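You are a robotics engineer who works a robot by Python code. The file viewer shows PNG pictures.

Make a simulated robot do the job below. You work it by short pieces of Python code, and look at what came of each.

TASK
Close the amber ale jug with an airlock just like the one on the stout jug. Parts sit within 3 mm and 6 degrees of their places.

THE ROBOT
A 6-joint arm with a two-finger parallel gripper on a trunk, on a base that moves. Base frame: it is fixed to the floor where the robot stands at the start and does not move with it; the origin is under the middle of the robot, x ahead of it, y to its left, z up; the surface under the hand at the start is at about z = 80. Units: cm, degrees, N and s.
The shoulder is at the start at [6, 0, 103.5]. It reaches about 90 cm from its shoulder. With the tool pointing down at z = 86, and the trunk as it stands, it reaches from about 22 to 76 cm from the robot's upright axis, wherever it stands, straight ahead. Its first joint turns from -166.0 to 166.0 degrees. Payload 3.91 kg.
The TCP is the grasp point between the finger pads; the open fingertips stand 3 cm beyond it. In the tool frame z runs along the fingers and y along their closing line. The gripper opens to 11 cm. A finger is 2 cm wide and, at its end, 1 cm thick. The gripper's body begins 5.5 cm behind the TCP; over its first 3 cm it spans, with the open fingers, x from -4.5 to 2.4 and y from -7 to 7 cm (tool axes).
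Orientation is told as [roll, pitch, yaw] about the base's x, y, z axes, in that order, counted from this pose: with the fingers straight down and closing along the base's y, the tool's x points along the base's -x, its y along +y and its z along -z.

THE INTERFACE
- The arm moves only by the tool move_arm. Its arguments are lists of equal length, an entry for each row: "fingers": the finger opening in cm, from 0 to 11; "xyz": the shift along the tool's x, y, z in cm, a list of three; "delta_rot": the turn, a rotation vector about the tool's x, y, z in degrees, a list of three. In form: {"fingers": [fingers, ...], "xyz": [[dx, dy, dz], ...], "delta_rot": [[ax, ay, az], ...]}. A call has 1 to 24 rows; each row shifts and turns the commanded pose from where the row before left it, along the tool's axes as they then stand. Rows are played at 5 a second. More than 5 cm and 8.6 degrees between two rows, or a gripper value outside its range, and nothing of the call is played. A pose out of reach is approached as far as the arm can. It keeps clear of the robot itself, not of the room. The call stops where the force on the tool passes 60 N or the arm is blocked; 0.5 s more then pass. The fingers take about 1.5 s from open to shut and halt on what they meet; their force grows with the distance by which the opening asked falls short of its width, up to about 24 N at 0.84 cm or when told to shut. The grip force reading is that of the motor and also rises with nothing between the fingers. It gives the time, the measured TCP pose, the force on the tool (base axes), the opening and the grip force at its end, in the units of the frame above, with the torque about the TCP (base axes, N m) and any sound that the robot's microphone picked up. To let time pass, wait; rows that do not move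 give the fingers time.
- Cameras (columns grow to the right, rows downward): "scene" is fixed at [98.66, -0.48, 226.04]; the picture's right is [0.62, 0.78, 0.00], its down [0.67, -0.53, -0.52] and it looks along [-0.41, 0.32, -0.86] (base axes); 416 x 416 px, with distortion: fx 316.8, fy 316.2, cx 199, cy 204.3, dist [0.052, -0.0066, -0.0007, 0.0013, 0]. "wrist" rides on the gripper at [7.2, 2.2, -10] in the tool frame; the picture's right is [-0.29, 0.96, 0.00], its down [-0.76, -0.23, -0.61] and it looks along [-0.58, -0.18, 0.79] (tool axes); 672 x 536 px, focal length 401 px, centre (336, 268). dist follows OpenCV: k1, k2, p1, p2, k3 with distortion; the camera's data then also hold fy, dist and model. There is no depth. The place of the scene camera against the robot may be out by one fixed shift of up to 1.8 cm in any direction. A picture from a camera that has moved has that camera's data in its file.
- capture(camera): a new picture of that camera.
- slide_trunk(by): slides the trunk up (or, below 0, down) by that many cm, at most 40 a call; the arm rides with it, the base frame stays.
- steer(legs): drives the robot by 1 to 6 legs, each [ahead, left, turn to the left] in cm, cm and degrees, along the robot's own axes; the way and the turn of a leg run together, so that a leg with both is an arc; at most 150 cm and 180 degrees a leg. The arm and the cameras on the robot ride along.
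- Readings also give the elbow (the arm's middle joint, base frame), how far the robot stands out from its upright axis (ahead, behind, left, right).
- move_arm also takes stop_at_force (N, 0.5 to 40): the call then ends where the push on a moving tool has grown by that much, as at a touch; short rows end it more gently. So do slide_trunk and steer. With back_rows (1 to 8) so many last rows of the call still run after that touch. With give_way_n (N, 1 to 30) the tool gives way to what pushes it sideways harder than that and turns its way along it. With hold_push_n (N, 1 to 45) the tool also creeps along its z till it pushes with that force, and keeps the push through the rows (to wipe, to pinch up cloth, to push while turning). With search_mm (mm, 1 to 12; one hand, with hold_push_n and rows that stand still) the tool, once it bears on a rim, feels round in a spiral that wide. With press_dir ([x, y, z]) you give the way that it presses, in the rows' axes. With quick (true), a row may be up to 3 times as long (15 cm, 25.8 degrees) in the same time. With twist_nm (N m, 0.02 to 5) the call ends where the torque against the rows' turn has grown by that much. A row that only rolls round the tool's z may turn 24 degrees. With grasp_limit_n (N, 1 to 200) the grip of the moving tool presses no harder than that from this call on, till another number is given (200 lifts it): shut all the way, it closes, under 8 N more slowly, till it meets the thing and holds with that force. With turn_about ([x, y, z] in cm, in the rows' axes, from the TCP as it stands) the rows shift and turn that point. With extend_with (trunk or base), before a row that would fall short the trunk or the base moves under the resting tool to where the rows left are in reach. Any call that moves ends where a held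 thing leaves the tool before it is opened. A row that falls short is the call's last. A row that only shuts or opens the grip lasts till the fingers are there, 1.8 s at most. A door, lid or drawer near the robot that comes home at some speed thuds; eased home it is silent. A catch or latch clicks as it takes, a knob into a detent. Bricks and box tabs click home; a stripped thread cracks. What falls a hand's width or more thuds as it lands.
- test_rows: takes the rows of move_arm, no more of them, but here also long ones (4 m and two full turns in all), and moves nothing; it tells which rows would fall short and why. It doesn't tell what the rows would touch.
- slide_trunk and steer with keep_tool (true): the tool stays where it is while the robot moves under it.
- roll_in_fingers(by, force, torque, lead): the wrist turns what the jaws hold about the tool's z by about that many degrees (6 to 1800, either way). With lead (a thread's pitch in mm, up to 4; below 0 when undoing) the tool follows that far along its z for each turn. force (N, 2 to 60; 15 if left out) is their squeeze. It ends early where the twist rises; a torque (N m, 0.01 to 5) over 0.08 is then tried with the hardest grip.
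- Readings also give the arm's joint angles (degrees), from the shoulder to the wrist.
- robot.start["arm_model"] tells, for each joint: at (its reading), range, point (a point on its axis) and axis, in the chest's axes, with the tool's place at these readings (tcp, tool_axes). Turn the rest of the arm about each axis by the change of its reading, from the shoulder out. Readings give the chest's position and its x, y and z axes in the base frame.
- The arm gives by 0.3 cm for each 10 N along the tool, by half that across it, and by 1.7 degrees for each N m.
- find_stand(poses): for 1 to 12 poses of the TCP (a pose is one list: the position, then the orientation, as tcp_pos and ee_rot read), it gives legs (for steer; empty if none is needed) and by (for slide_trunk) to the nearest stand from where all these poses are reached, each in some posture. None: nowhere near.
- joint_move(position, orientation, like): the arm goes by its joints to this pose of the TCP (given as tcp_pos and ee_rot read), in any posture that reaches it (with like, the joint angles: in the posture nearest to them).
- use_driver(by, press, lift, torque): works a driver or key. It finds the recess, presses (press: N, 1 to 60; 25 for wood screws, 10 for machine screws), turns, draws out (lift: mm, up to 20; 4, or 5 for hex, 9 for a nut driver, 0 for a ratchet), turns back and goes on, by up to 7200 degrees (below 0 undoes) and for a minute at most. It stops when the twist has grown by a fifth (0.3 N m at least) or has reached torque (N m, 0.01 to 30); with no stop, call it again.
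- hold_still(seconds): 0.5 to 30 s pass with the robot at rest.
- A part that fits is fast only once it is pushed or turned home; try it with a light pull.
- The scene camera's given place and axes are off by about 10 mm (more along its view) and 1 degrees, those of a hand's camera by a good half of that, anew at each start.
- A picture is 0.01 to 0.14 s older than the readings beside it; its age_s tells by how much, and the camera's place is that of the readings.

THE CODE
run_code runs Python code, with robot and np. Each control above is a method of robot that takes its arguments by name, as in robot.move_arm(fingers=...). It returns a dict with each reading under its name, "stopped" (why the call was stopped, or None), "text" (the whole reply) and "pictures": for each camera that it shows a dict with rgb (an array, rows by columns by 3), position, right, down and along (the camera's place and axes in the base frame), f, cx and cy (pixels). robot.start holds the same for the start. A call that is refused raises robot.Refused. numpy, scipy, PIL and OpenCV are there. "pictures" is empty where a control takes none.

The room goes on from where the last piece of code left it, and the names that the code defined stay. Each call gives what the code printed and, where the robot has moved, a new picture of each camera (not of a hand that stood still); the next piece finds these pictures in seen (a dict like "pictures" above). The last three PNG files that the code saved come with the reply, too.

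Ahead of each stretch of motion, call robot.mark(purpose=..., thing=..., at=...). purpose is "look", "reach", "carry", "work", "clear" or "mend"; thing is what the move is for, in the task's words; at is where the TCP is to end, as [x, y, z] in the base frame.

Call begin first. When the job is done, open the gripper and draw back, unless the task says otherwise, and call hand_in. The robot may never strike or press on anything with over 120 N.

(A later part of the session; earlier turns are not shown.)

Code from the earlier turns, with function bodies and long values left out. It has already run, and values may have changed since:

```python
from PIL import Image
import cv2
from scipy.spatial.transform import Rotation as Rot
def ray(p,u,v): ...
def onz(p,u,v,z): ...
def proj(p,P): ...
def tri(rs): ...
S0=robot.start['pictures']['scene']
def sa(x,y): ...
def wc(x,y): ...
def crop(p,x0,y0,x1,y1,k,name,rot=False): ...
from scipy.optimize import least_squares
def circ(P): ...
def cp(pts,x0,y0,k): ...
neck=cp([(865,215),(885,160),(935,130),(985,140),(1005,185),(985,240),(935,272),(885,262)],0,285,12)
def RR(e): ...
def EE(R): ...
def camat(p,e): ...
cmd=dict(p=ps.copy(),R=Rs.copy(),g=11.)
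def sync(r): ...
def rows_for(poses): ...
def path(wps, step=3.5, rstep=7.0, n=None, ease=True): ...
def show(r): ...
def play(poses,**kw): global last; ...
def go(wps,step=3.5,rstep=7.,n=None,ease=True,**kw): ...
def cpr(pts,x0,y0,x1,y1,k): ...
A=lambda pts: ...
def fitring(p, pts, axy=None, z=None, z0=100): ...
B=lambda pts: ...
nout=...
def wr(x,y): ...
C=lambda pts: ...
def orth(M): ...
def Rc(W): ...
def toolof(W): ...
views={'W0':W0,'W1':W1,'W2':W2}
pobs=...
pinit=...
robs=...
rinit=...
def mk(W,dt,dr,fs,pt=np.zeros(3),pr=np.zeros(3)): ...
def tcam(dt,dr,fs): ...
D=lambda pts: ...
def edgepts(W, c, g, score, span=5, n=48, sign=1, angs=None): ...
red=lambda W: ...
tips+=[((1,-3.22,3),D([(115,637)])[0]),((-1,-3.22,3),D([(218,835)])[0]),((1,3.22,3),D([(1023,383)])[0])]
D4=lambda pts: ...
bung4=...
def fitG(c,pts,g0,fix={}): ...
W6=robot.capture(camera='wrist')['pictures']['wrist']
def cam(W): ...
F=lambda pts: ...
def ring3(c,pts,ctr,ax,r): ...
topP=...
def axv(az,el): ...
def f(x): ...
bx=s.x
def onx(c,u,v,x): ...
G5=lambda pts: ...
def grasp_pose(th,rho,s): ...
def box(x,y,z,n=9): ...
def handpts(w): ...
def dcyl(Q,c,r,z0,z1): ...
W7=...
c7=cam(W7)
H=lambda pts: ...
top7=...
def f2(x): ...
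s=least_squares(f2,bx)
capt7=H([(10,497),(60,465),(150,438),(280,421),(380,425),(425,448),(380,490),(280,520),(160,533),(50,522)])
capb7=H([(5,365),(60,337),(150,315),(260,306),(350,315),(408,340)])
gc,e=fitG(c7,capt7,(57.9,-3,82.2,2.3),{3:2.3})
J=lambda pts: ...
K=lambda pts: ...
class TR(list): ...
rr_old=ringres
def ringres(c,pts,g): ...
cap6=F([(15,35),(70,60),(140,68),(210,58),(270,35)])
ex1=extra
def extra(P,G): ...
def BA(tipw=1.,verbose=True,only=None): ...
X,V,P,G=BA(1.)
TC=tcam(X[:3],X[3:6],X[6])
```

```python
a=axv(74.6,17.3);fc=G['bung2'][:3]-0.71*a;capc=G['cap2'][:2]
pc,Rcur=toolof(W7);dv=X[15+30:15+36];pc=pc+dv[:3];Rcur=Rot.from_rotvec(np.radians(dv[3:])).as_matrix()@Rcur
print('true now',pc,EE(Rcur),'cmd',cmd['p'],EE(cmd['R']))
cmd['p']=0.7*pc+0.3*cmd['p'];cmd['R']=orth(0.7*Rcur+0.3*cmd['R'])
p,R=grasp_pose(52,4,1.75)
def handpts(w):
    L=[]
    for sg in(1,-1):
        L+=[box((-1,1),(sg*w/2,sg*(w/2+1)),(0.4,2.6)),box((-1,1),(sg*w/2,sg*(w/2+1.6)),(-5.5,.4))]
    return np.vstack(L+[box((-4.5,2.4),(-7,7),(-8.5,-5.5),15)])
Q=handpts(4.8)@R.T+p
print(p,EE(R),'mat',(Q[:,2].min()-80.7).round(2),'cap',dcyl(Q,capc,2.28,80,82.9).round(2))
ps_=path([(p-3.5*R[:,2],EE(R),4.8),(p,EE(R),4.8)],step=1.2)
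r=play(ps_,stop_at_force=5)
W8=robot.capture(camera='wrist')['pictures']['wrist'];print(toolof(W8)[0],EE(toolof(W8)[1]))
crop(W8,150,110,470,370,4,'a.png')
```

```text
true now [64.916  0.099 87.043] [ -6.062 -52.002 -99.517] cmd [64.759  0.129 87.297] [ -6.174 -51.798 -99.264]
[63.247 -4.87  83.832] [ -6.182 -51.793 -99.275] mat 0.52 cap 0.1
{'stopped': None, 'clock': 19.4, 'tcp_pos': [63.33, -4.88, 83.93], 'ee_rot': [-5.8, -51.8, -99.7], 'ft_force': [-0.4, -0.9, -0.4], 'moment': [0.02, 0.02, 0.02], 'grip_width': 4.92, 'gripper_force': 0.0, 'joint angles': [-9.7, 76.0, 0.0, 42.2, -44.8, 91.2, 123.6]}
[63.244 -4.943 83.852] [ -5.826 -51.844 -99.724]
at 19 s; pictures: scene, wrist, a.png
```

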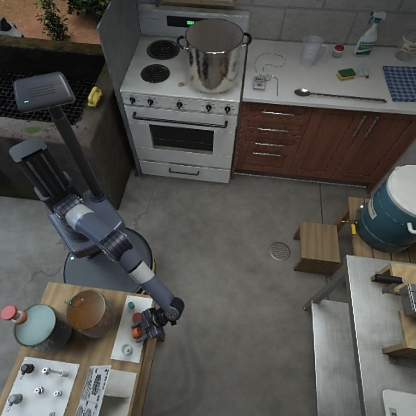

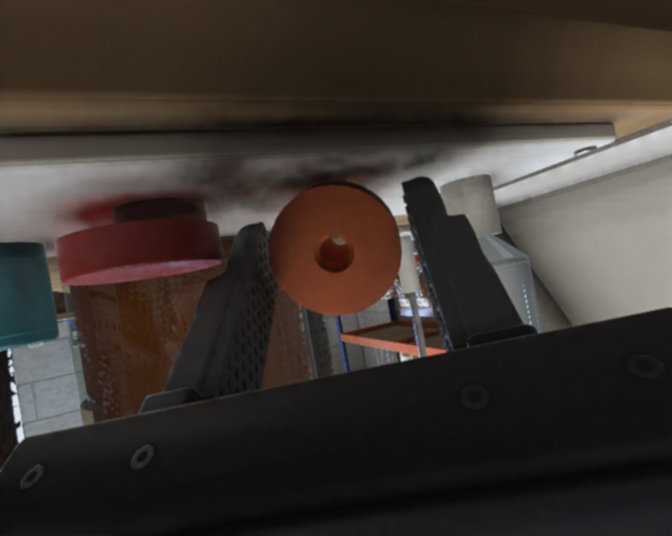

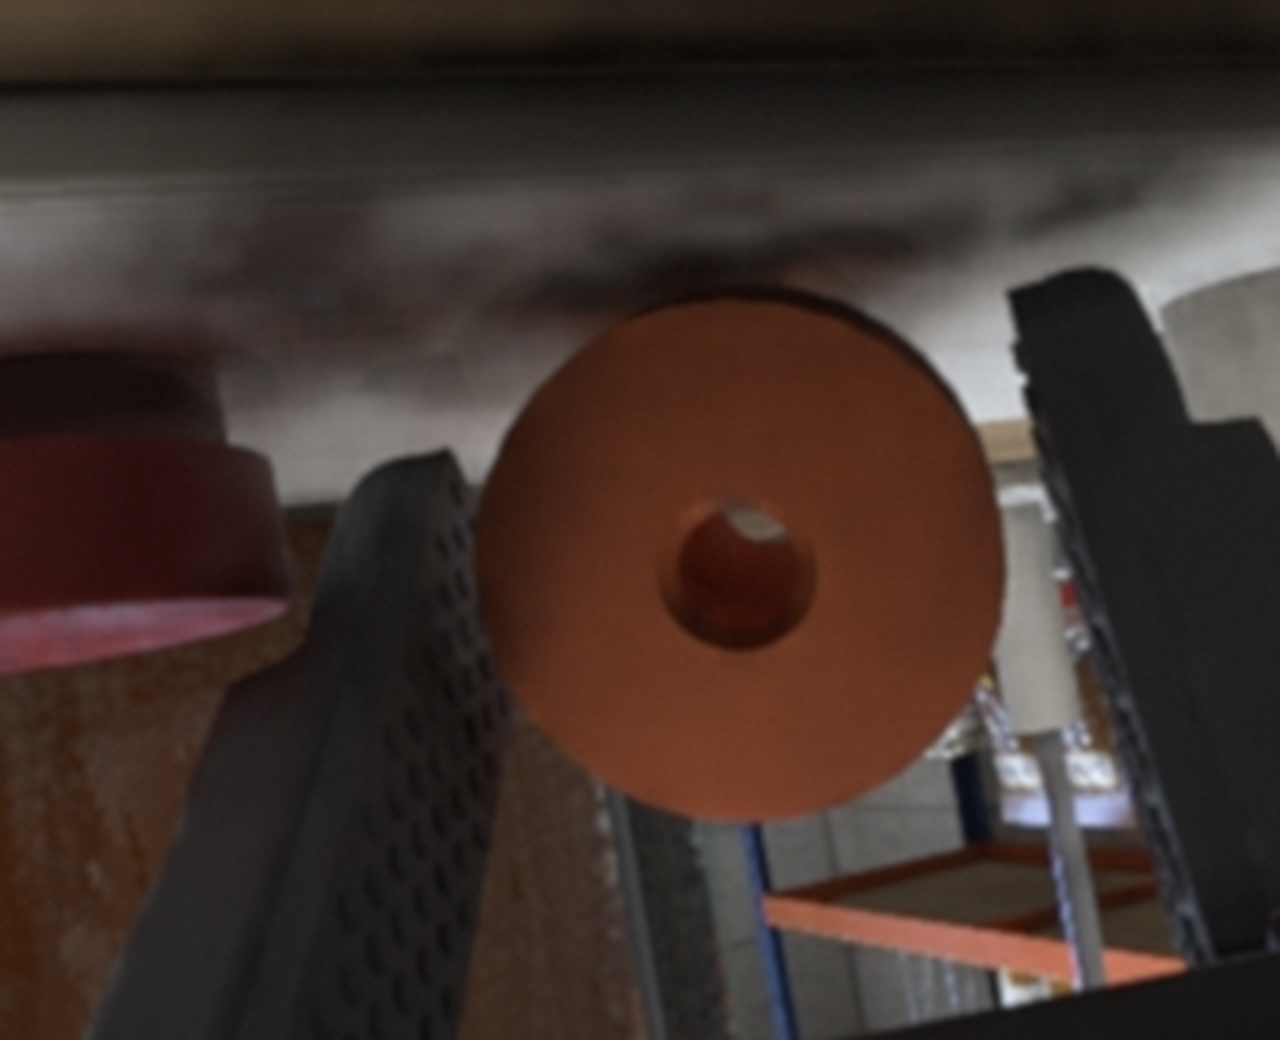

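```python
L8=lambda pts:cp(pts,150,110,4)
top8=L8([(476,545),(500,440),(560,365),(640,317),(740,297),(850,322),(940,395),(1005,555),(985,670),(920,762),(840,808),(750,823),(650,803),(570,760),(505,675)])
def fitT(c,pts,x0,r):
    s=least_squares(lambda x:ring3(c,pts,x[:3],np.array([x[3],x[4],-1.]),r),x0);return s.x,np.std(s.fun)
at_=RR(EE(toolof(W8)[1])).T@a;print(at_,fitT(TC,top8,[0.25,0,.6,.37,0],2.095))
r=play([(cmd['p'],cmd['R'],0.)])
W9=robot.capture(camera='wrist')['pictures']['wrist']
r=go([(cmd['p']+[-.3,-.5,3],EE(cmd['R']),0)],step=1.)
W10=robot.capture(camera='wrist')['pictures']['wrist']
crop(W9,230,140,450,350,4,'a.png');crop(W10,230,140,450,350,4,'b.png')
```

```text
[ 0.353 -0.001 -0.936] (array([ 0.264, -0.066,  0.406,  0.446, -0.021]), np.float64(0.3486765789863034))
{'stopped': None, 'clock': 20.4, 'tcp_pos': [63.29, -4.87, 83.95], 'ee_rot': [-6.0, -52.0, -99.5], 'ft_force': [0.5, -0.3, 0.2], 'moment': [-0.01, 0.02, -0.02], 'grip_width': 4.0, 'gripper_force': 24.1, 'joint angles': [-9.7, 76.1, 0.0, 42.2, -44.8, 91.3, 123.5]}
['mean force: [0.25, 0.04, 0.74]']
{'stopped': None, 'clock': 21.6, 'tcp_pos': [62.69, -5.24, 87.14], 'ee_rot': [-6.1, -51.8, -99.5], 'ft_force': [0.4, 0.0, 0.1], 'moment': [0.02, 0.03, -0.01], 'grip_width': 4.0, 'gripper_force': 23.8, 'joint angles': [-9.3, 72.0, 0.0, 45.0, -45.0, 92.0, 122.4]}
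at 22 s; pictures: scene, wrist, a.png, b.png
```

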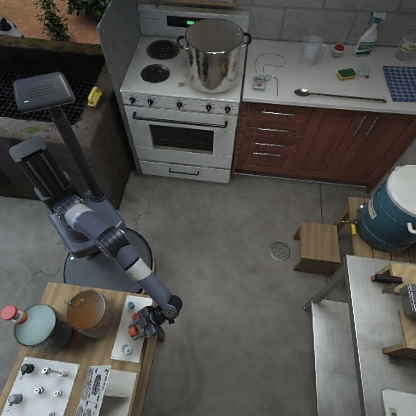

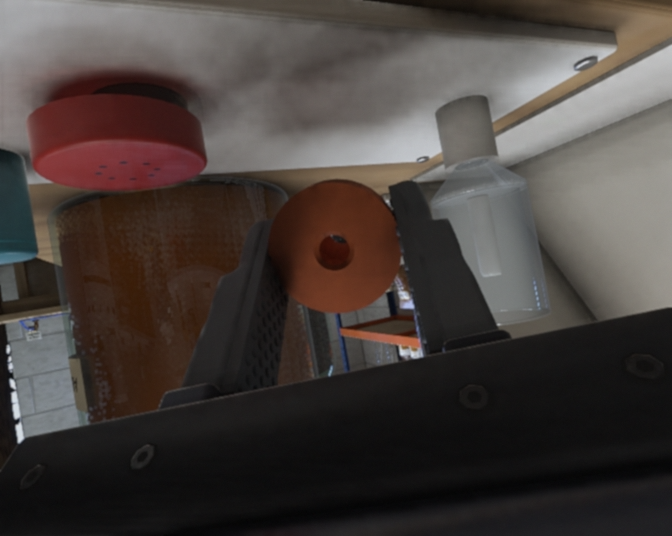

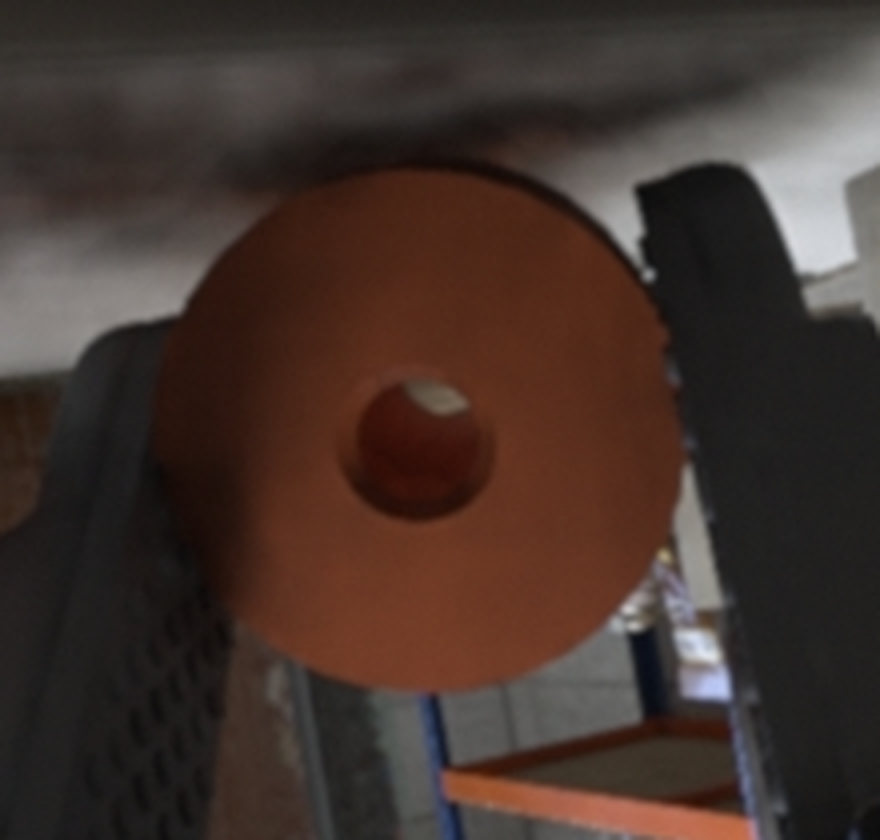

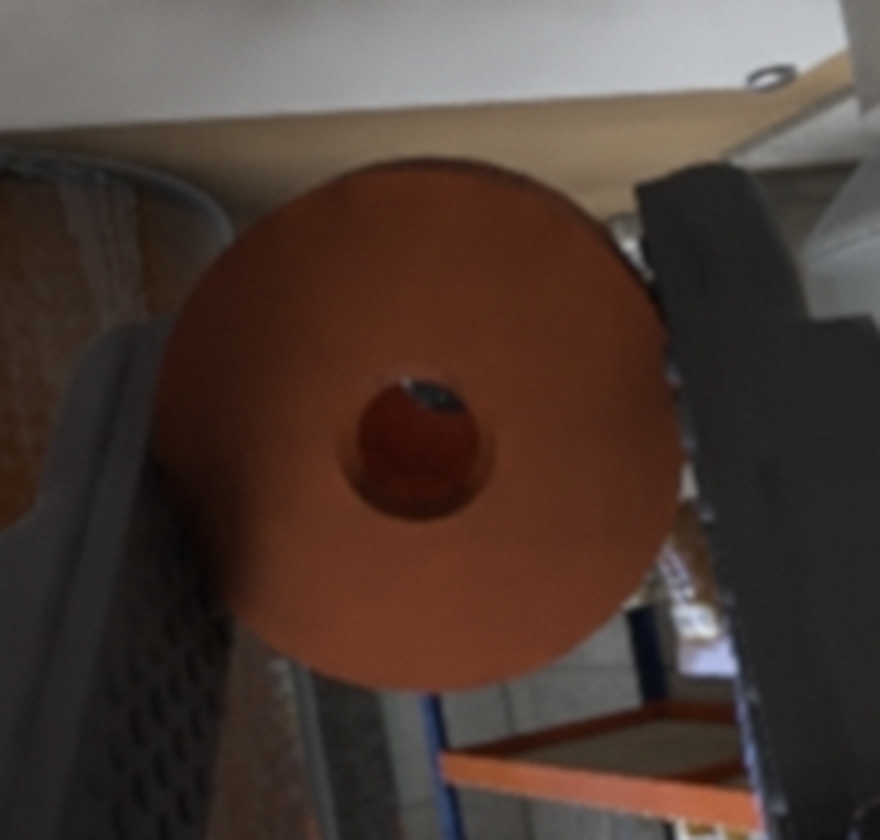

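```python
L9=lambda pts:cp(pts,230,140,4)
top9=L9([(155,410),(185,305),(250,225),(330,180),(430,165),(530,190),(615,255),(684,430),(665,535),(600,628),(520,677),(430,693),(330,673),(250,628),(185,545)])
at_=np.array([.353,0,-.936])
s=least_squares(lambda x:ring3(TC,top9,x,at_,2.095),[.25,0,.5]);bt_=s.x;print('top in tool',bt_,np.std(s.fun))
s=least_squares(lambda x:ring3(TC,top9,x[:3],at_,x[3]).tolist()+[x[1]*50],[.25,0,.5,2.1]);print(s.x)
def allpts(w):
    th=np.linspace(0,2*np.pi,24);cy=np.array([[4.8*np.cos(t),4.8*np.sin(t),z] for t in th for z in np.arange(-8.5,-26,-1.5)])
    return np.vstack([handpts(w)[::3],cy,box((2.4,9.5),(-2,6),(-13,-7.5),5)[::2]])
def djug(Q,c,top):
    rr=np.linalg.norm(Q[:,:2]-c,axis=1);prof=np.array([[7.95,z] for z in np.arange(80,98.6,.5)]+[[7.95-(7.95-2.3)*t,99+6.5*t] for t in np.linspace(0,1,20)]+[[2.3,z] for z in np.arange(105.5,top+.01,.3)])
    d=np.sqrt((rr[:,None]-prof[:,0])**2+(Q[:,2:3]-prof[:,1])**2).min(1)
    ins=(Q[:,2]<top)&(rr<np.interp(Q[:,2],prof[:,1],prof[:,0]));return np.where(ins,-d,d).min()
cardp=np.array([np.array([60.85,-27.8,80.4])*(1-t)+np.array([71.9,-17.2,107])*t+k*np.array([.707,-.707,0]) for t in np.linspace(0,1,30) for k in (0,2,4,8)])
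from scipy.spatial import cKDTree
ck=cKDTree(cardp)
def clear(poses,top=108.3):
    o=[]
    for p,R,g in poses:
        Q=allpts(max(g,4.))@R.T+p
        o.append([djug(Q,[46.7,-16.3],top),djug(Q,[39.5,-34.05],117),ck.query(Q)[0].min(),dcyl(Q,[66.75,-12.47],2,80,90),Q[:,2].min()-80.7])
    o=np.array(o);print('min clear amber,stout,card,body,mat',o.min(0).round(1),o.argmin(0))
def tcview(p,e):
    R=RR(e);return dict(position=np.array(p)+R@TC['position'],right=R@TC['right'],down=R@TC['down'],along=R@TC['along'],f=TC['f'],cx=336.,cy=268.)
th=np.linspace(0,2*np.pi,30);nk=np.c_[46.7+2.2*np.cos(th),-16.3+2.2*np.sin(th),np.full(30,108.3)]
for p,e in [((51.5,-17,117),(0,20.7,-85)),((51,-18,117),(0,20.7,-75)),((50.5,-17.5,116),(0,10,-75)),((49,-16,117),(0,0,-75))]:
    q=proj(tcview(p,e),nk);print(p,e,q.min(0),q.max(0))
ps_=path([((61.5,-6,97),(-3,-38,-92),0),((57,-11.5,112),(0,-8,-82),0),((50.5,-17.3,116.5),(0,12,-75),0)],step=2.5,rstep=5)
clear(ps_);print(len(ps_),robot.test_rows(**rows_for(ps_))['text'])
```

```text
top in tool [ 0.343 -0.031  0.411] 0.5500201529489506
[0.442 0.    0.259 2.064]
(51.5, -17, 117) (0, 20.7, -85) [222.019 178.907] [303.478 261.328]
(51, -18, 117) (0, 20.7, -75) [228.656 140.837] [312.582 227.864]
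(50.5, -17.5, 116) (0, 10, -75) [217.266 121.052] [310.1   214.706]
(49, -16, 117) (0, 0, -75) [244.291 120.879] [334.724 206.996]
min clear amber,stout,card,body,mat [4.6 9.7 9.9 2.2 4.8] [14 17  7  0  0]
18 every row is in reach
at 22 s; pictures: scene, wrist
```

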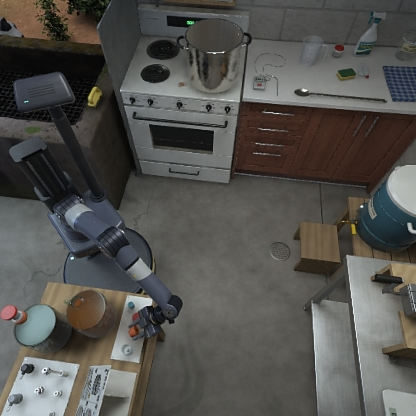

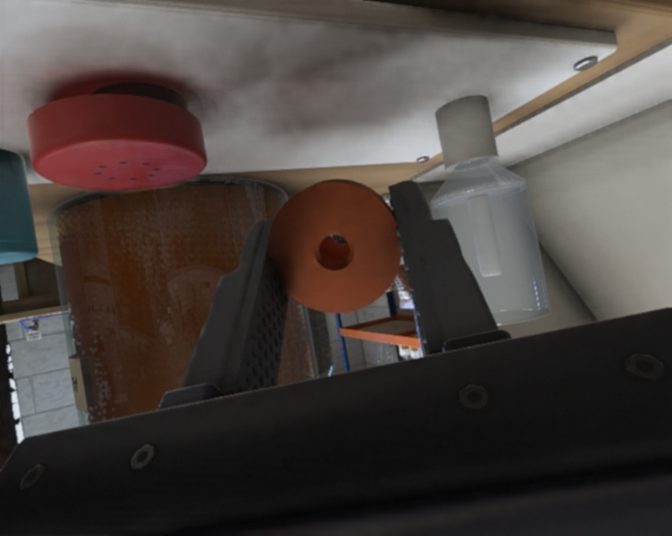

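```python
robot.mark(purpose='carry',thing='bung',at=[46.7,-16.7,110.5])
ps_=path([((61.5,-6,97),(-3,-38,-92),0),((57,-11.5,112),(0,-8,-82),0),((50.4,-17.6,116.3),(0,9,-75),0)],step=2.5,rstep=5)
r=play(ps_)
W11=robot.capture(camera='wrist')['pictures']['wrist'];print(toolof(W11)[0],EE(toolof(W11)[1]))
crop(W11,180,80,420,330,5,'a.png')
```

```text
{'stopped': None, 'clock': 26.4, 'tcp_pos': [50.11, -17.55, 116.42], 'ee_rot': [0.3, 9.0, -75.1], 'ft_force': [-0.7, 0.0, -0.8], 'moment': [0.02, 0.01, -0.02], 'grip_width': 4.0, 'gripper_force': 24.1, 'joint angles': [24.8, 30.1, 0.0, 54.5, 7.3, 100.8, 51.3]}
[ 50.233 -17.578 116.323] [  0.375   8.992 -74.935]
at 26 s; pictures: scene, wrist, a.png
```

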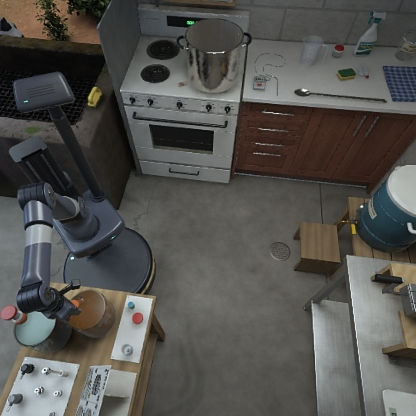

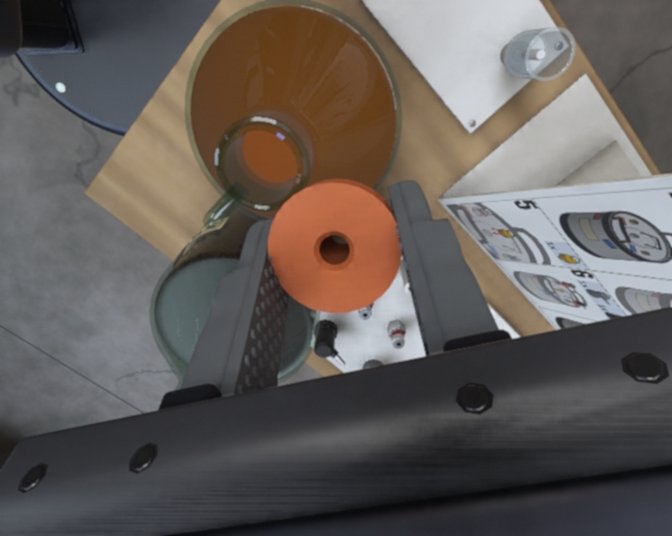

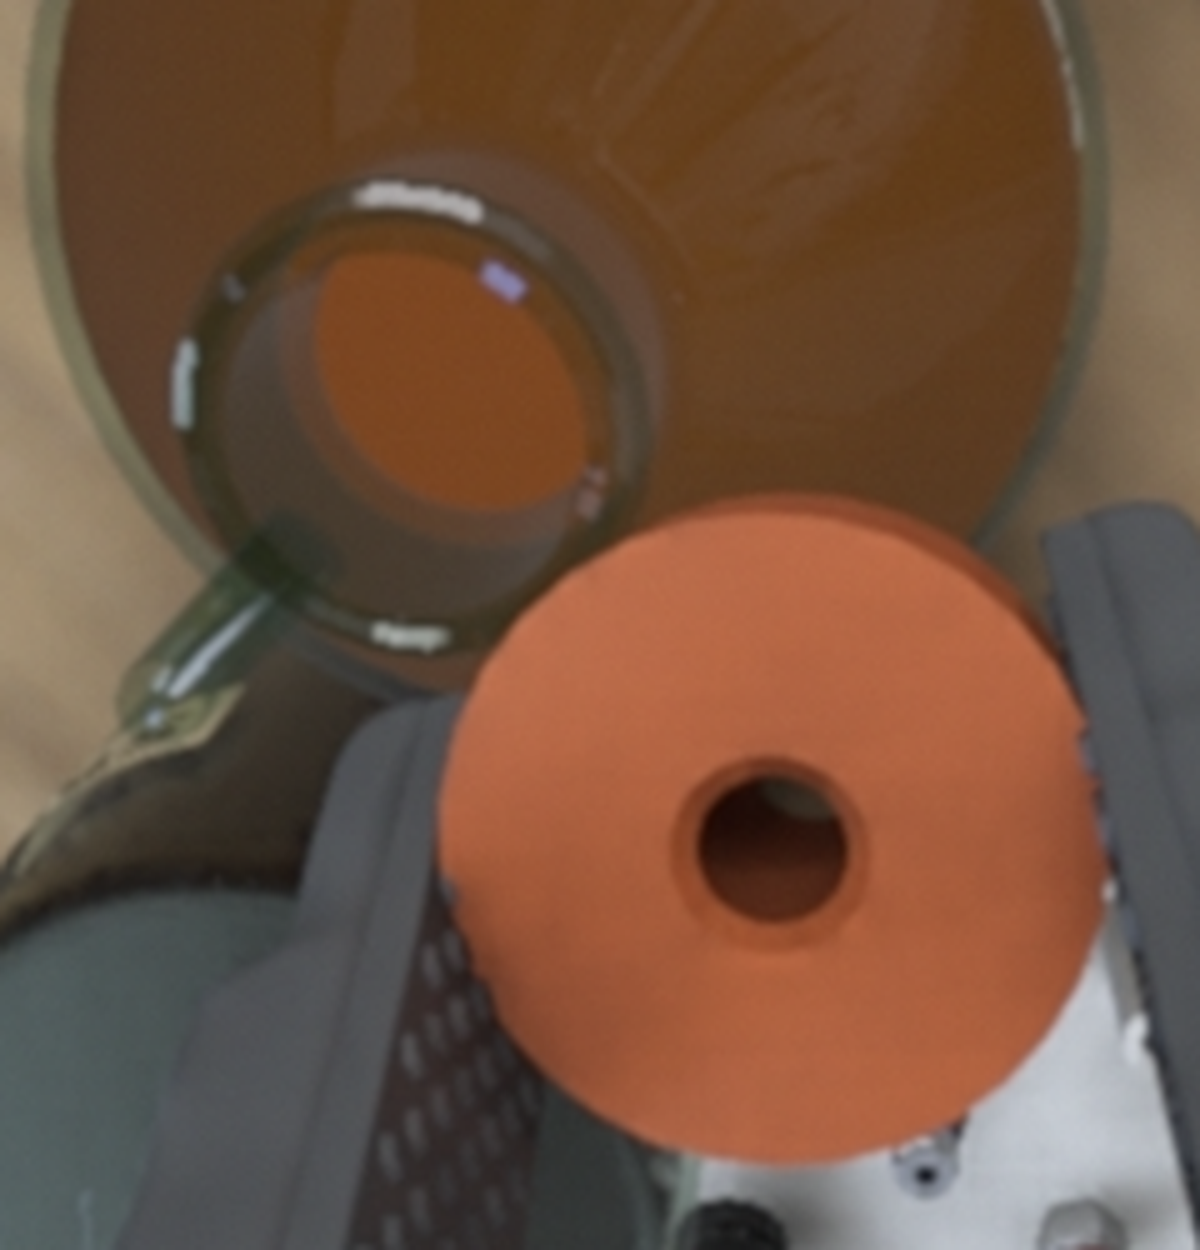

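```python
M=lambda pts:cp(pts,180,80,5)
nk11=M([(168,400),(190,310),(250,230),(320,187),(400,172),(490,190),(570,245),(628,330),(650,430),(635,515),(480,652),(410,660),(330,642),(255,590),(195,505)])
nin11=M([(218,420),(235,345),(280,275),(340,232),(410,220),(480,235),(545,285),(595,355),(612,430),(540,575),(480,607),(410,615),(340,595),(280,550),(235,485)])
c11=cam(W11)
print(fitG(c11,nk11,G['neck'],{2:108.2}),fitG(c11,nin11,G['neck'],{2:108.3}))
crop(W11,430,10,610,220,5,'a.png')
print(proj(c11,[P['m4'],P['s4'],P['stand'],P['cardb'],P['tube'],P['s3']]))
im=cv2.resize(W11['rgb'][100:235,200:330],None,fx=8,fy=8,interpolation=cv2.INTER_CUBIC).astype(float)
im=np.clip((im-20)*2,0,255).astype(np.uint8)
for q in nk11+nin11: cv2.circle(im,(int((q[0]-200+.5)*8),int((q[1]-100+.5)*8)),3,(0,255,255),-1)
Image.fromarray(im).save('b.png')
```

```text
(array([ 46.375, -16.364, 108.2  ,   2.308]), np.float64(0.7120945193257057)) (array([ 46.443, -16.312, 108.3  ,   1.861]), np.float64(0.7218962879595838))
[[469.834 136.756]
 [471.367 125.585]
 [584.404  75.541]
 [437.807 202.493]
 [540.356  57.328]
 [557.859  48.486]]
at 26 s; pictures: a.png, b.png
```

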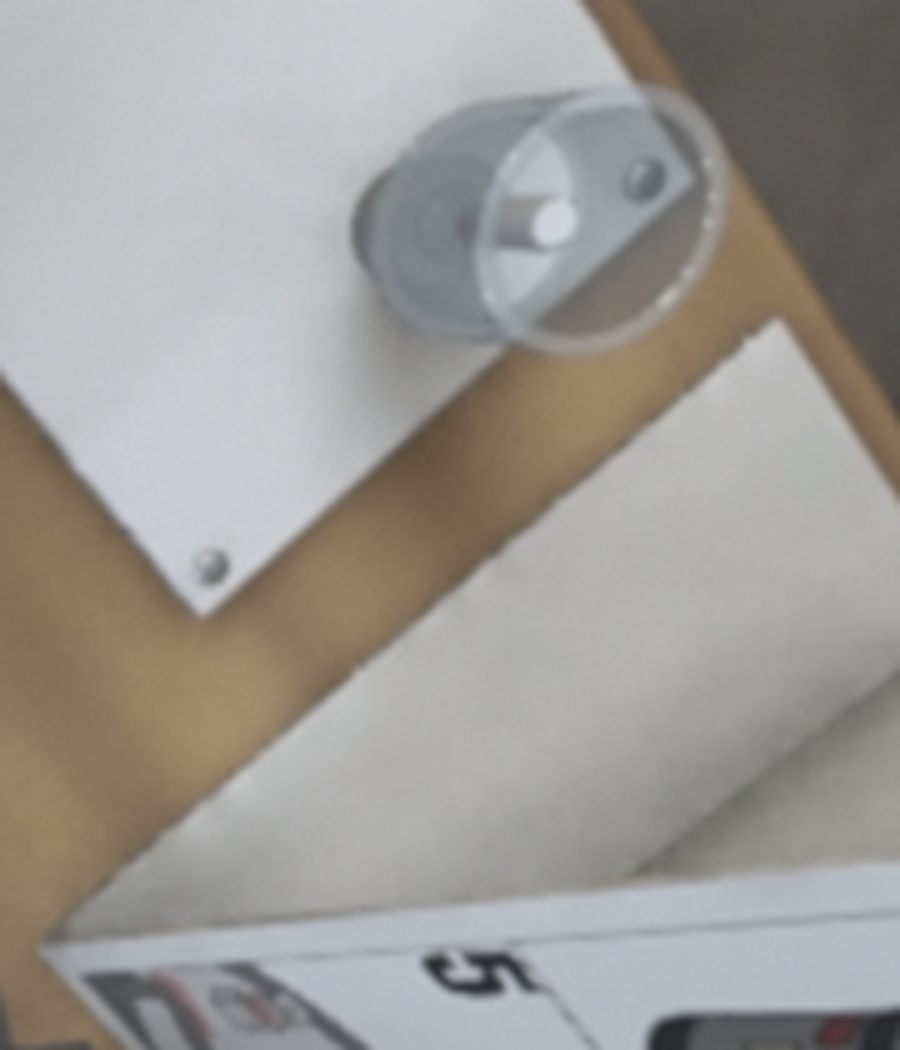

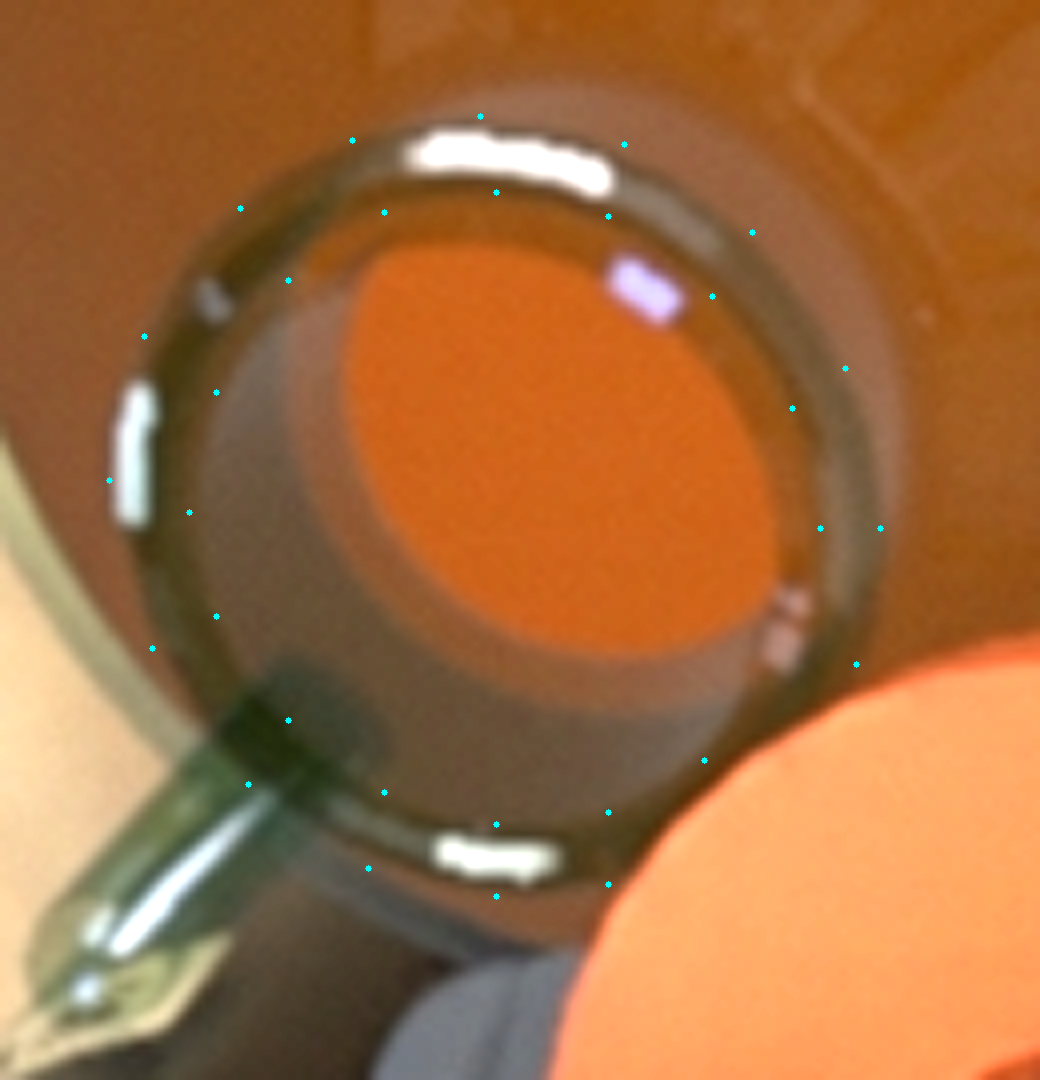

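```python
N8=lambda pts:cp(pts,200,100,8);N5=lambda pts:cp(pts,430,10,5)
o11=N8([(112,470),(130,380),(150,335),(245,208),(355,148),(480,125),(620,152),(745,238),(840,372),(880,528),(855,660),(608,880),(496,890),(370,862),(155,645)])
i11=N8([(200,500),(222,395),(295,275),(380,205),(496,192),(608,212),(715,290),(795,405),(820,528),(705,755),(608,810),(496,828),(385,795),(290,718),(222,612)])
print(fitG(c11,o11,G['neck'],{2:108.1}),fitG(c11,i11,G['neck'],{2:108.1}))
views['W11']=W11
robs['neck']=[('W1',nout),('S',neck),('W11',o11)]
robs['neckin']=[('W11',i11)];rinit['neckin']=(46.4,-16.3,108.1,1.85)
pobs['m4']+=[('W11',N5([(204,620)])[0])];pobs['s4']+=[('W11',N5([(210,566)])[0])];pobs['stand']+=[('W11',N5([(780,317)])[0])];pobs['tube']+=[('W11',N5([(553,221)])[0])];pobs['s3']+=[('W11',N5([(645,179)])[0])];pobs['m3']+=[('W11',N5([(696,178)])[0])];pobs['cardb']+=[('W11',N5([(40,947)])[0])]
robs['rim']+=[('W11',N5([(474,245),(495,170),(550,112),(630,85),(700,110),(728,185),(705,265),(650,325),(570,355),(500,325)]))]
ex2=extra
def extra(P,G): return ex2(P,G)+list((G['neckin']-G['neck'])[:3]/.02)
X,V,P,G=BA(1.,only=['neck','neckin','rim','sbungtop','sbungbot','scap','abase','tube','m3']);TC=tcam(X[:3],X[3:6],X[6]);print(X[15:15+6*len(views)].reshape(-1,6)[-1])
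```

```text
(array([ 46.355, -16.392, 108.1  ,   2.287]), np.float64(0.5381853005133618)) (array([ 46.424, -16.347, 108.1  ,   1.879]), np.float64(0.8951232787339567))
cost 135.17393804796714 377
mount [-0.08  -0.12   0.123 -0.522  0.504  0.158  0.001] [0.052 0.038 0.126 0.113 0.127 0.126 0.004] scene [-0.74  -0.864 -0.71   0.358  0.213 -0.354] tip [-0.053 -0.556]
m3 [ 72.369 -11.883  80.783] [0.069 0.069 0.094]
tube [ 66.738 -12.428  88.232] [0.054 0.06  0.111]
rim [ 66.748 -12.43   90.047   1.938] [0.051 0.055 0.109 0.012]
neck [ 46.541 -16.314 108.502   2.207] [0.049 0.045 0.108 0.012]
abase [ 46.535 -16.343  80.697   7.779] [0.143 0.086 0.316 0.117]
sbungtop [ 39.393 -33.943 109.95    2.08 ] [0.099 0.109 0.145 0.026]
sbungbot [ 39.395 -33.94  108.541   2.077] [0.094 0.103 0.134 0.027]
scap [ 39.374 -33.935 117.043   2.281] [0.096 0.104 0.122 0.022]
neckin [ 46.576 -16.3   108.493   1.832] [0.05  0.047 0.11  0.014]
[ 0.04  -0.03  -0.066 -0.136  0.01  -0.078]
at 26 s; pictures: none, as the robot has not moved
```

```python
top11=M([(440,815),(465,690),(540,595),(640,535),(780,510),(900,535),(1000,605),(1070,695),(1103,900),(1050,1035),(970,1110),(880,1152),(790,1166),(680,1150),(580,1100),(500,1010)])
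bot11=M([(690,512),(790,491),(890,508),(980,558),(1040,620)])
bore_t=M([(698,848),(720,797),(773,774),(826,796),(849,848),(826,902),(773,923),(720,900)])
bore_b=M([(765,780),(775,800),(795,815),(828,821)])
def f3(x):
    a=np.array([x[3],x[4],-1]);a/=np.linalg.norm(a);c=x[:3]
    return np.r_[ring3(TC,top11,c,a,2.09),ring3(TC,bot11,c-1.42*a,a,2.09),ring3(TC,bore_t,c-x[6]*a,a,x[5]),ring3(TC,bore_b,c-2.9*a,a,x[5]),(x[6]-.15)/.1,(c[1]-.7*a[1])/.05]
s=least_squares(f3,[.3,0,.4,.38,0,.47,.15]);print(s.x,np.std(s.fun),np.degrees(np.arctan(s.x[3:5])));bh=s.x
```

```text
[ 0.385 -0.04   0.339  0.391 -0.035  0.475  0.147] 0.4009279938408041 [21.372 -2.028]
at 26 s; pictures: none, as the robot has not moved
```

```python
ah=np.array([.388,-.02,-1]);ah/=np.linalg.norm(ah);tiph=np.array([.375,-.03,.35])-2.9*ah
def upright(R,ah):
    w=R@ah;v=np.cross(w,[0,0,1]);return Rot.from_rotvec(v/np.linalg.norm(v)*np.arcsin(np.linalg.norm(v))).as_matrix()@R
def resync(W,k=.6):
    pc,Rcur=toolof(W);print('offset',pc-cmd['p'],Rot.from_matrix(Rcur@cmd['R'].T).as_rotvec(degrees=True))
    cmd['p']=k*pc+(1-k)*cmd['p'];cmd['R']=orth(k*Rcur+(1-k)*cmd['R'])
resync(W11)
Rb=upright(RR((0,21,-75)),ah);NK=np.array([46.52,-16.32,108.5])
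pb=lambda h:NK+[0,0,h]-Rb@tiph
print(EE(Rb),pb(0))
ps_=path([(pb(3)+[.3,0,0],EE(Rb),0),(pb(1.0),EE(Rb),0)],step=1.5,rstep=4);clear(ps_,108.6)
r=play(ps_)
W12=robot.capture(camera='wrist')['pictures']['wrist'];resync(W12,.5)
r=go([(pb(-1.6),EE(Rb),0)],step=.25,ease=False,stop_at_force=8)
W13=robot.capture(camera='wrist')['pictures']['wrist'];p_,R_=toolof(W13);print('plug tip',p_+R_@tiph)
crop(W12,210,120,460,370,4,'a.png');crop(W13,210,120,460,370,4,'b.png')
```

```text
offset [-0.167  0.022  0.023] [ 0.088 -0.36   0.006]
[ -1.146  21.202 -75.413] [ 46.676 -16.771 111.59 ]
min clear amber,stout,card,body,mat [ 1.3  6.8 19.4 25.2 29. ] [5 5 5 5 5]
{'stopped': None, 'clock': 27.9, 'tcp_pos': [46.67, -16.71, 112.58], 'ee_rot': [-1.2, 21.3, -75.7], 'ft_force': [-0.2, -0.4, -0.2], 'moment': [-0.03, 0.03, -0.02], 'grip_width': 4.0, 'gripper_force': 23.9, 'joint angles': [29.1, 30.0, 0.0, 63.1, 14.7, 102.4, 47.4]}
offset [-0.033 -0.032 -0.05 ] [-0.125  0.132 -0.157]
{'stopped': "stopped in row 7: the force on the tool changed by as much as was asked; the commanded pose now lies on the row's line, as far along as the tool got", 'clock': 29.8, 'tcp_pos': [46.67, -16.78, 111.66], 'ee_rot': [-0.8, 20.9, -75.5], 'ft_force': [2.6, -1.0, 0.3], 'moment': [-0.01, -0.1, -0.05], 'grip_width': 4.0, 'gripper_force': 23.7, 'joint angles': [29.1, 30.0, 0.0, 64.5, 14.7, 100.4, 47.0]}
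["stopped in row 7: the force on the tool changed by as much as was asked; the commanded pose now lies on the row's line, as far along as the tool got"]
plug tip [ 46.633 -16.345 108.442]
at 30 s; pictures: scene, wrist, a.png, b.png
```

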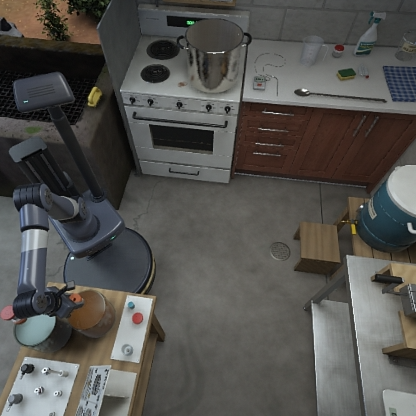

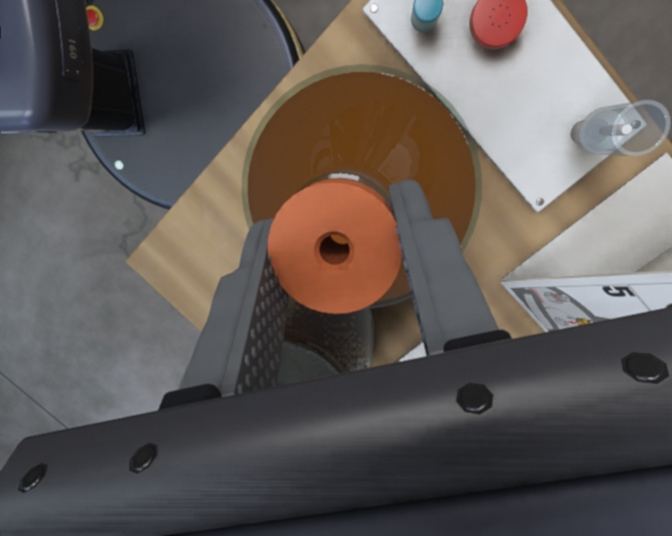

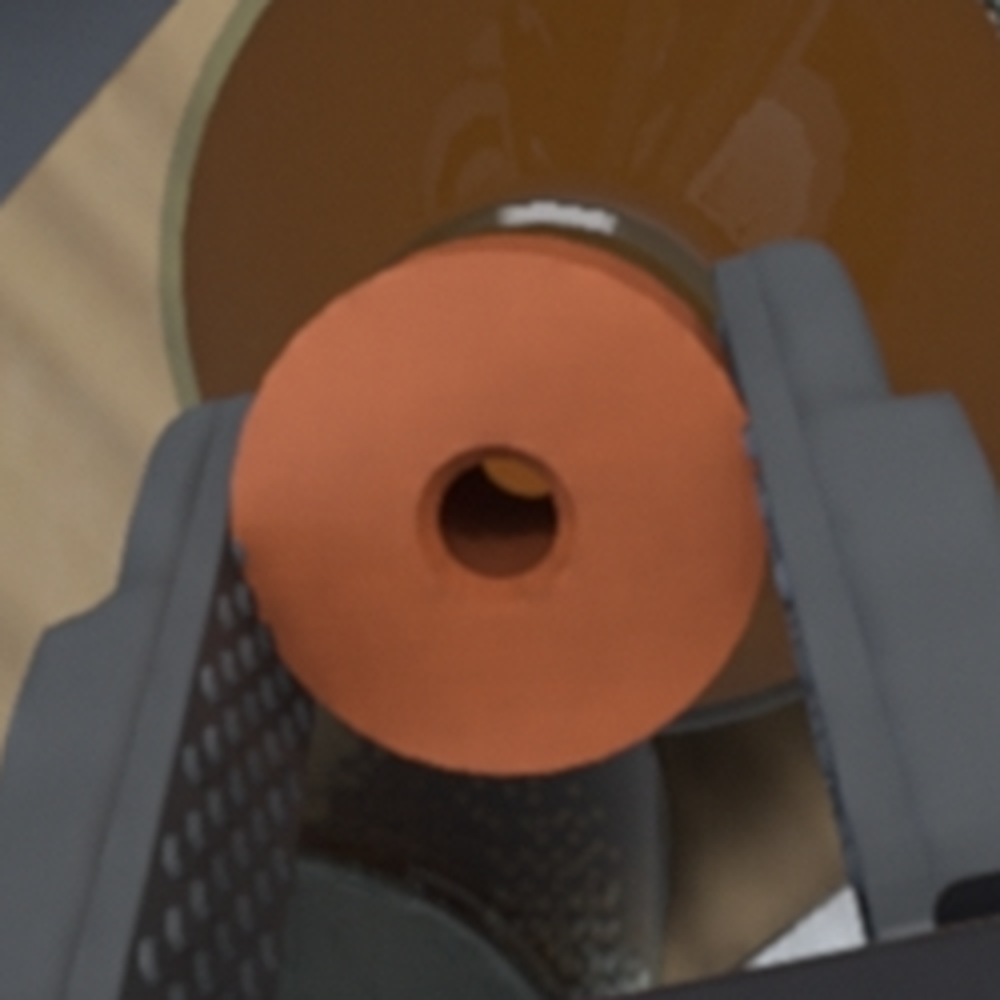

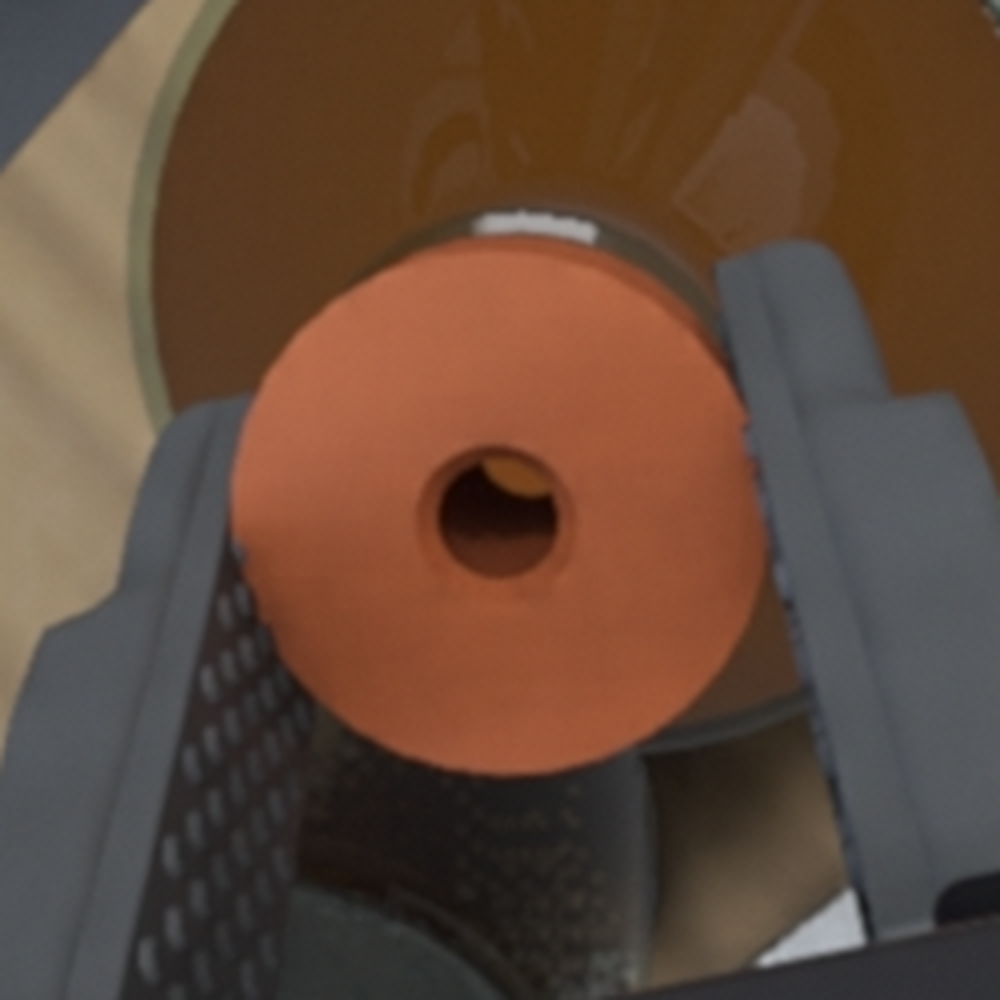

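```python
def snap():
    W=robot.capture(camera='wrist')['pictures']['wrist'];return W
p_,R_=toolof(W13);cmd['p']=np.array([46.67,-16.78,111.62]);cmd['R']=Rb.copy()
r=go([(cmd['p']+[.15,-.05,-.1],EE(Rb),0),(cmd['p']+[.15,-.05,-2.0],EE(Rb),0)],step=.15,ease=False,stop_at_force=20)
W14=snap();p_,R_=toolof(W14);print('plug tip',p_+R_@tiph,EE(R_))
crop(W14,210,120,460,370,4,'a.png')
```

```text
{'stopped': "stopped in row 9: the force on the tool changed by as much as was asked; the commanded pose now lies on the row's line, as far along as the tool got", 'clock': 32.1, 'tcp_pos': [46.71, -16.83, 111.64], 'ee_rot': [-1.1, 21.0, -75.4], 'ft_force': [-1.6, -0.5, 1.5], 'moment': [-0.02, 0.08, 0.0], 'grip_width': 4.0, 'gripper_force': 23.6, 'joint angles': [29.0, 30.4, 0.0, 64.1, 14.6, 100.8, 47.1]}
["stopped in row 9: the force on the tool changed by as much as was asked; the commanded pose now lies on the row's line, as far along as the tool got"]
plug tip [ 46.686 -16.396 108.427] [ -1.136  21.012 -75.451]
at 32 s; pictures: scene, wrist, a.png
```

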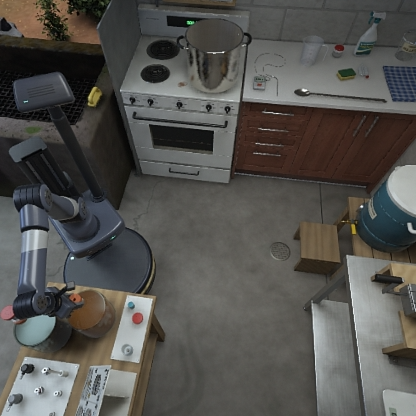

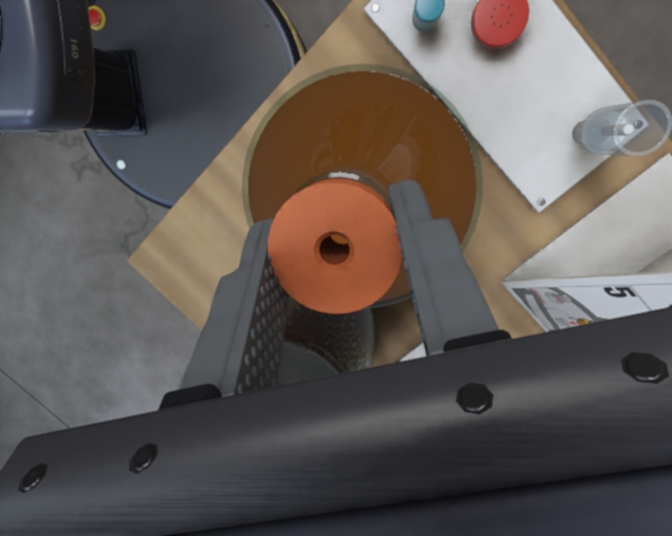

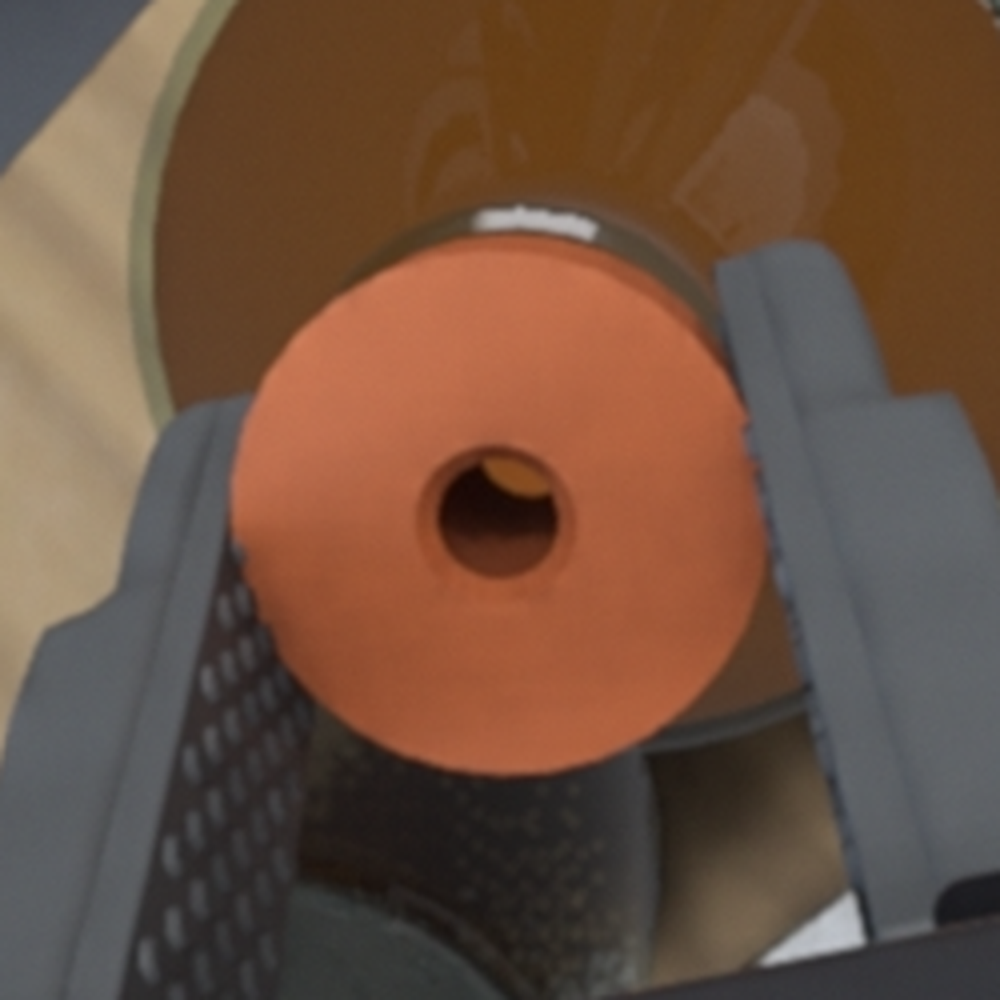

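```python
c14=cam(W14);arc=cp([(350,277),(400,240),(460,213),(530,201),(600,211),(660,243),(705,285)],210,120,4)
print('neck arc',fitG(c14,arc,G['neck'],{2:108.5,3:2.23}),fitG(c14,arc,G['neck'],{2:108.9,3:2.2}))
robot.mark(purpose='work',thing='bung',at=[46.7,-16.8,110.2])
cmd['p']=np.array([46.72,-16.82,111.6]);cmd['R']=Rb.copy()
pd=[float(v) for v in Rb.T@[0,0,-1]]
r=robot.move_arm(fingers=[0]*10,xyz=[[0,0,0]]*10,delta_rot=[[0,0,0]]*10,hold_push_n=22,press_dir=pd);last=r;show(r)
W15=snap();p_,R_=toolof(W15);print('plug tip',p_+R_@tiph,EE(R_))
crop(W15,210,120,460,370,4,'a.png')
```

```text
neck arc (array([ 46.619, -16.345, 108.5  ,   2.23 ]), np.float64(0.457167042463265)) (array([ 46.662, -16.298, 108.9  ,   2.2  ]), np.float64(0.47439255754272447))
{'stopped': None, 'clock': 34.3, 'tcp_pos': [46.72, -16.83, 111.63], 'ee_rot': [-1.2, 21.0, -75.4], 'ft_force': [0.0, 0.1, 20.1], 'moment': [0.01, 0.31, 0.03], 'grip_width': 4.0, 'gripper_force': 23.6, 'joint angles': [29.0, 30.6, 0.0, 63.9, 14.5, 100.9, 47.1]}
['mean force: [-0.41, 0.84, 19.7]']
plug tip [ 46.577 -16.408 108.445] [ -1.262  20.927 -75.4  ]
at 34 s; pictures: scene, wrist, a.png
```

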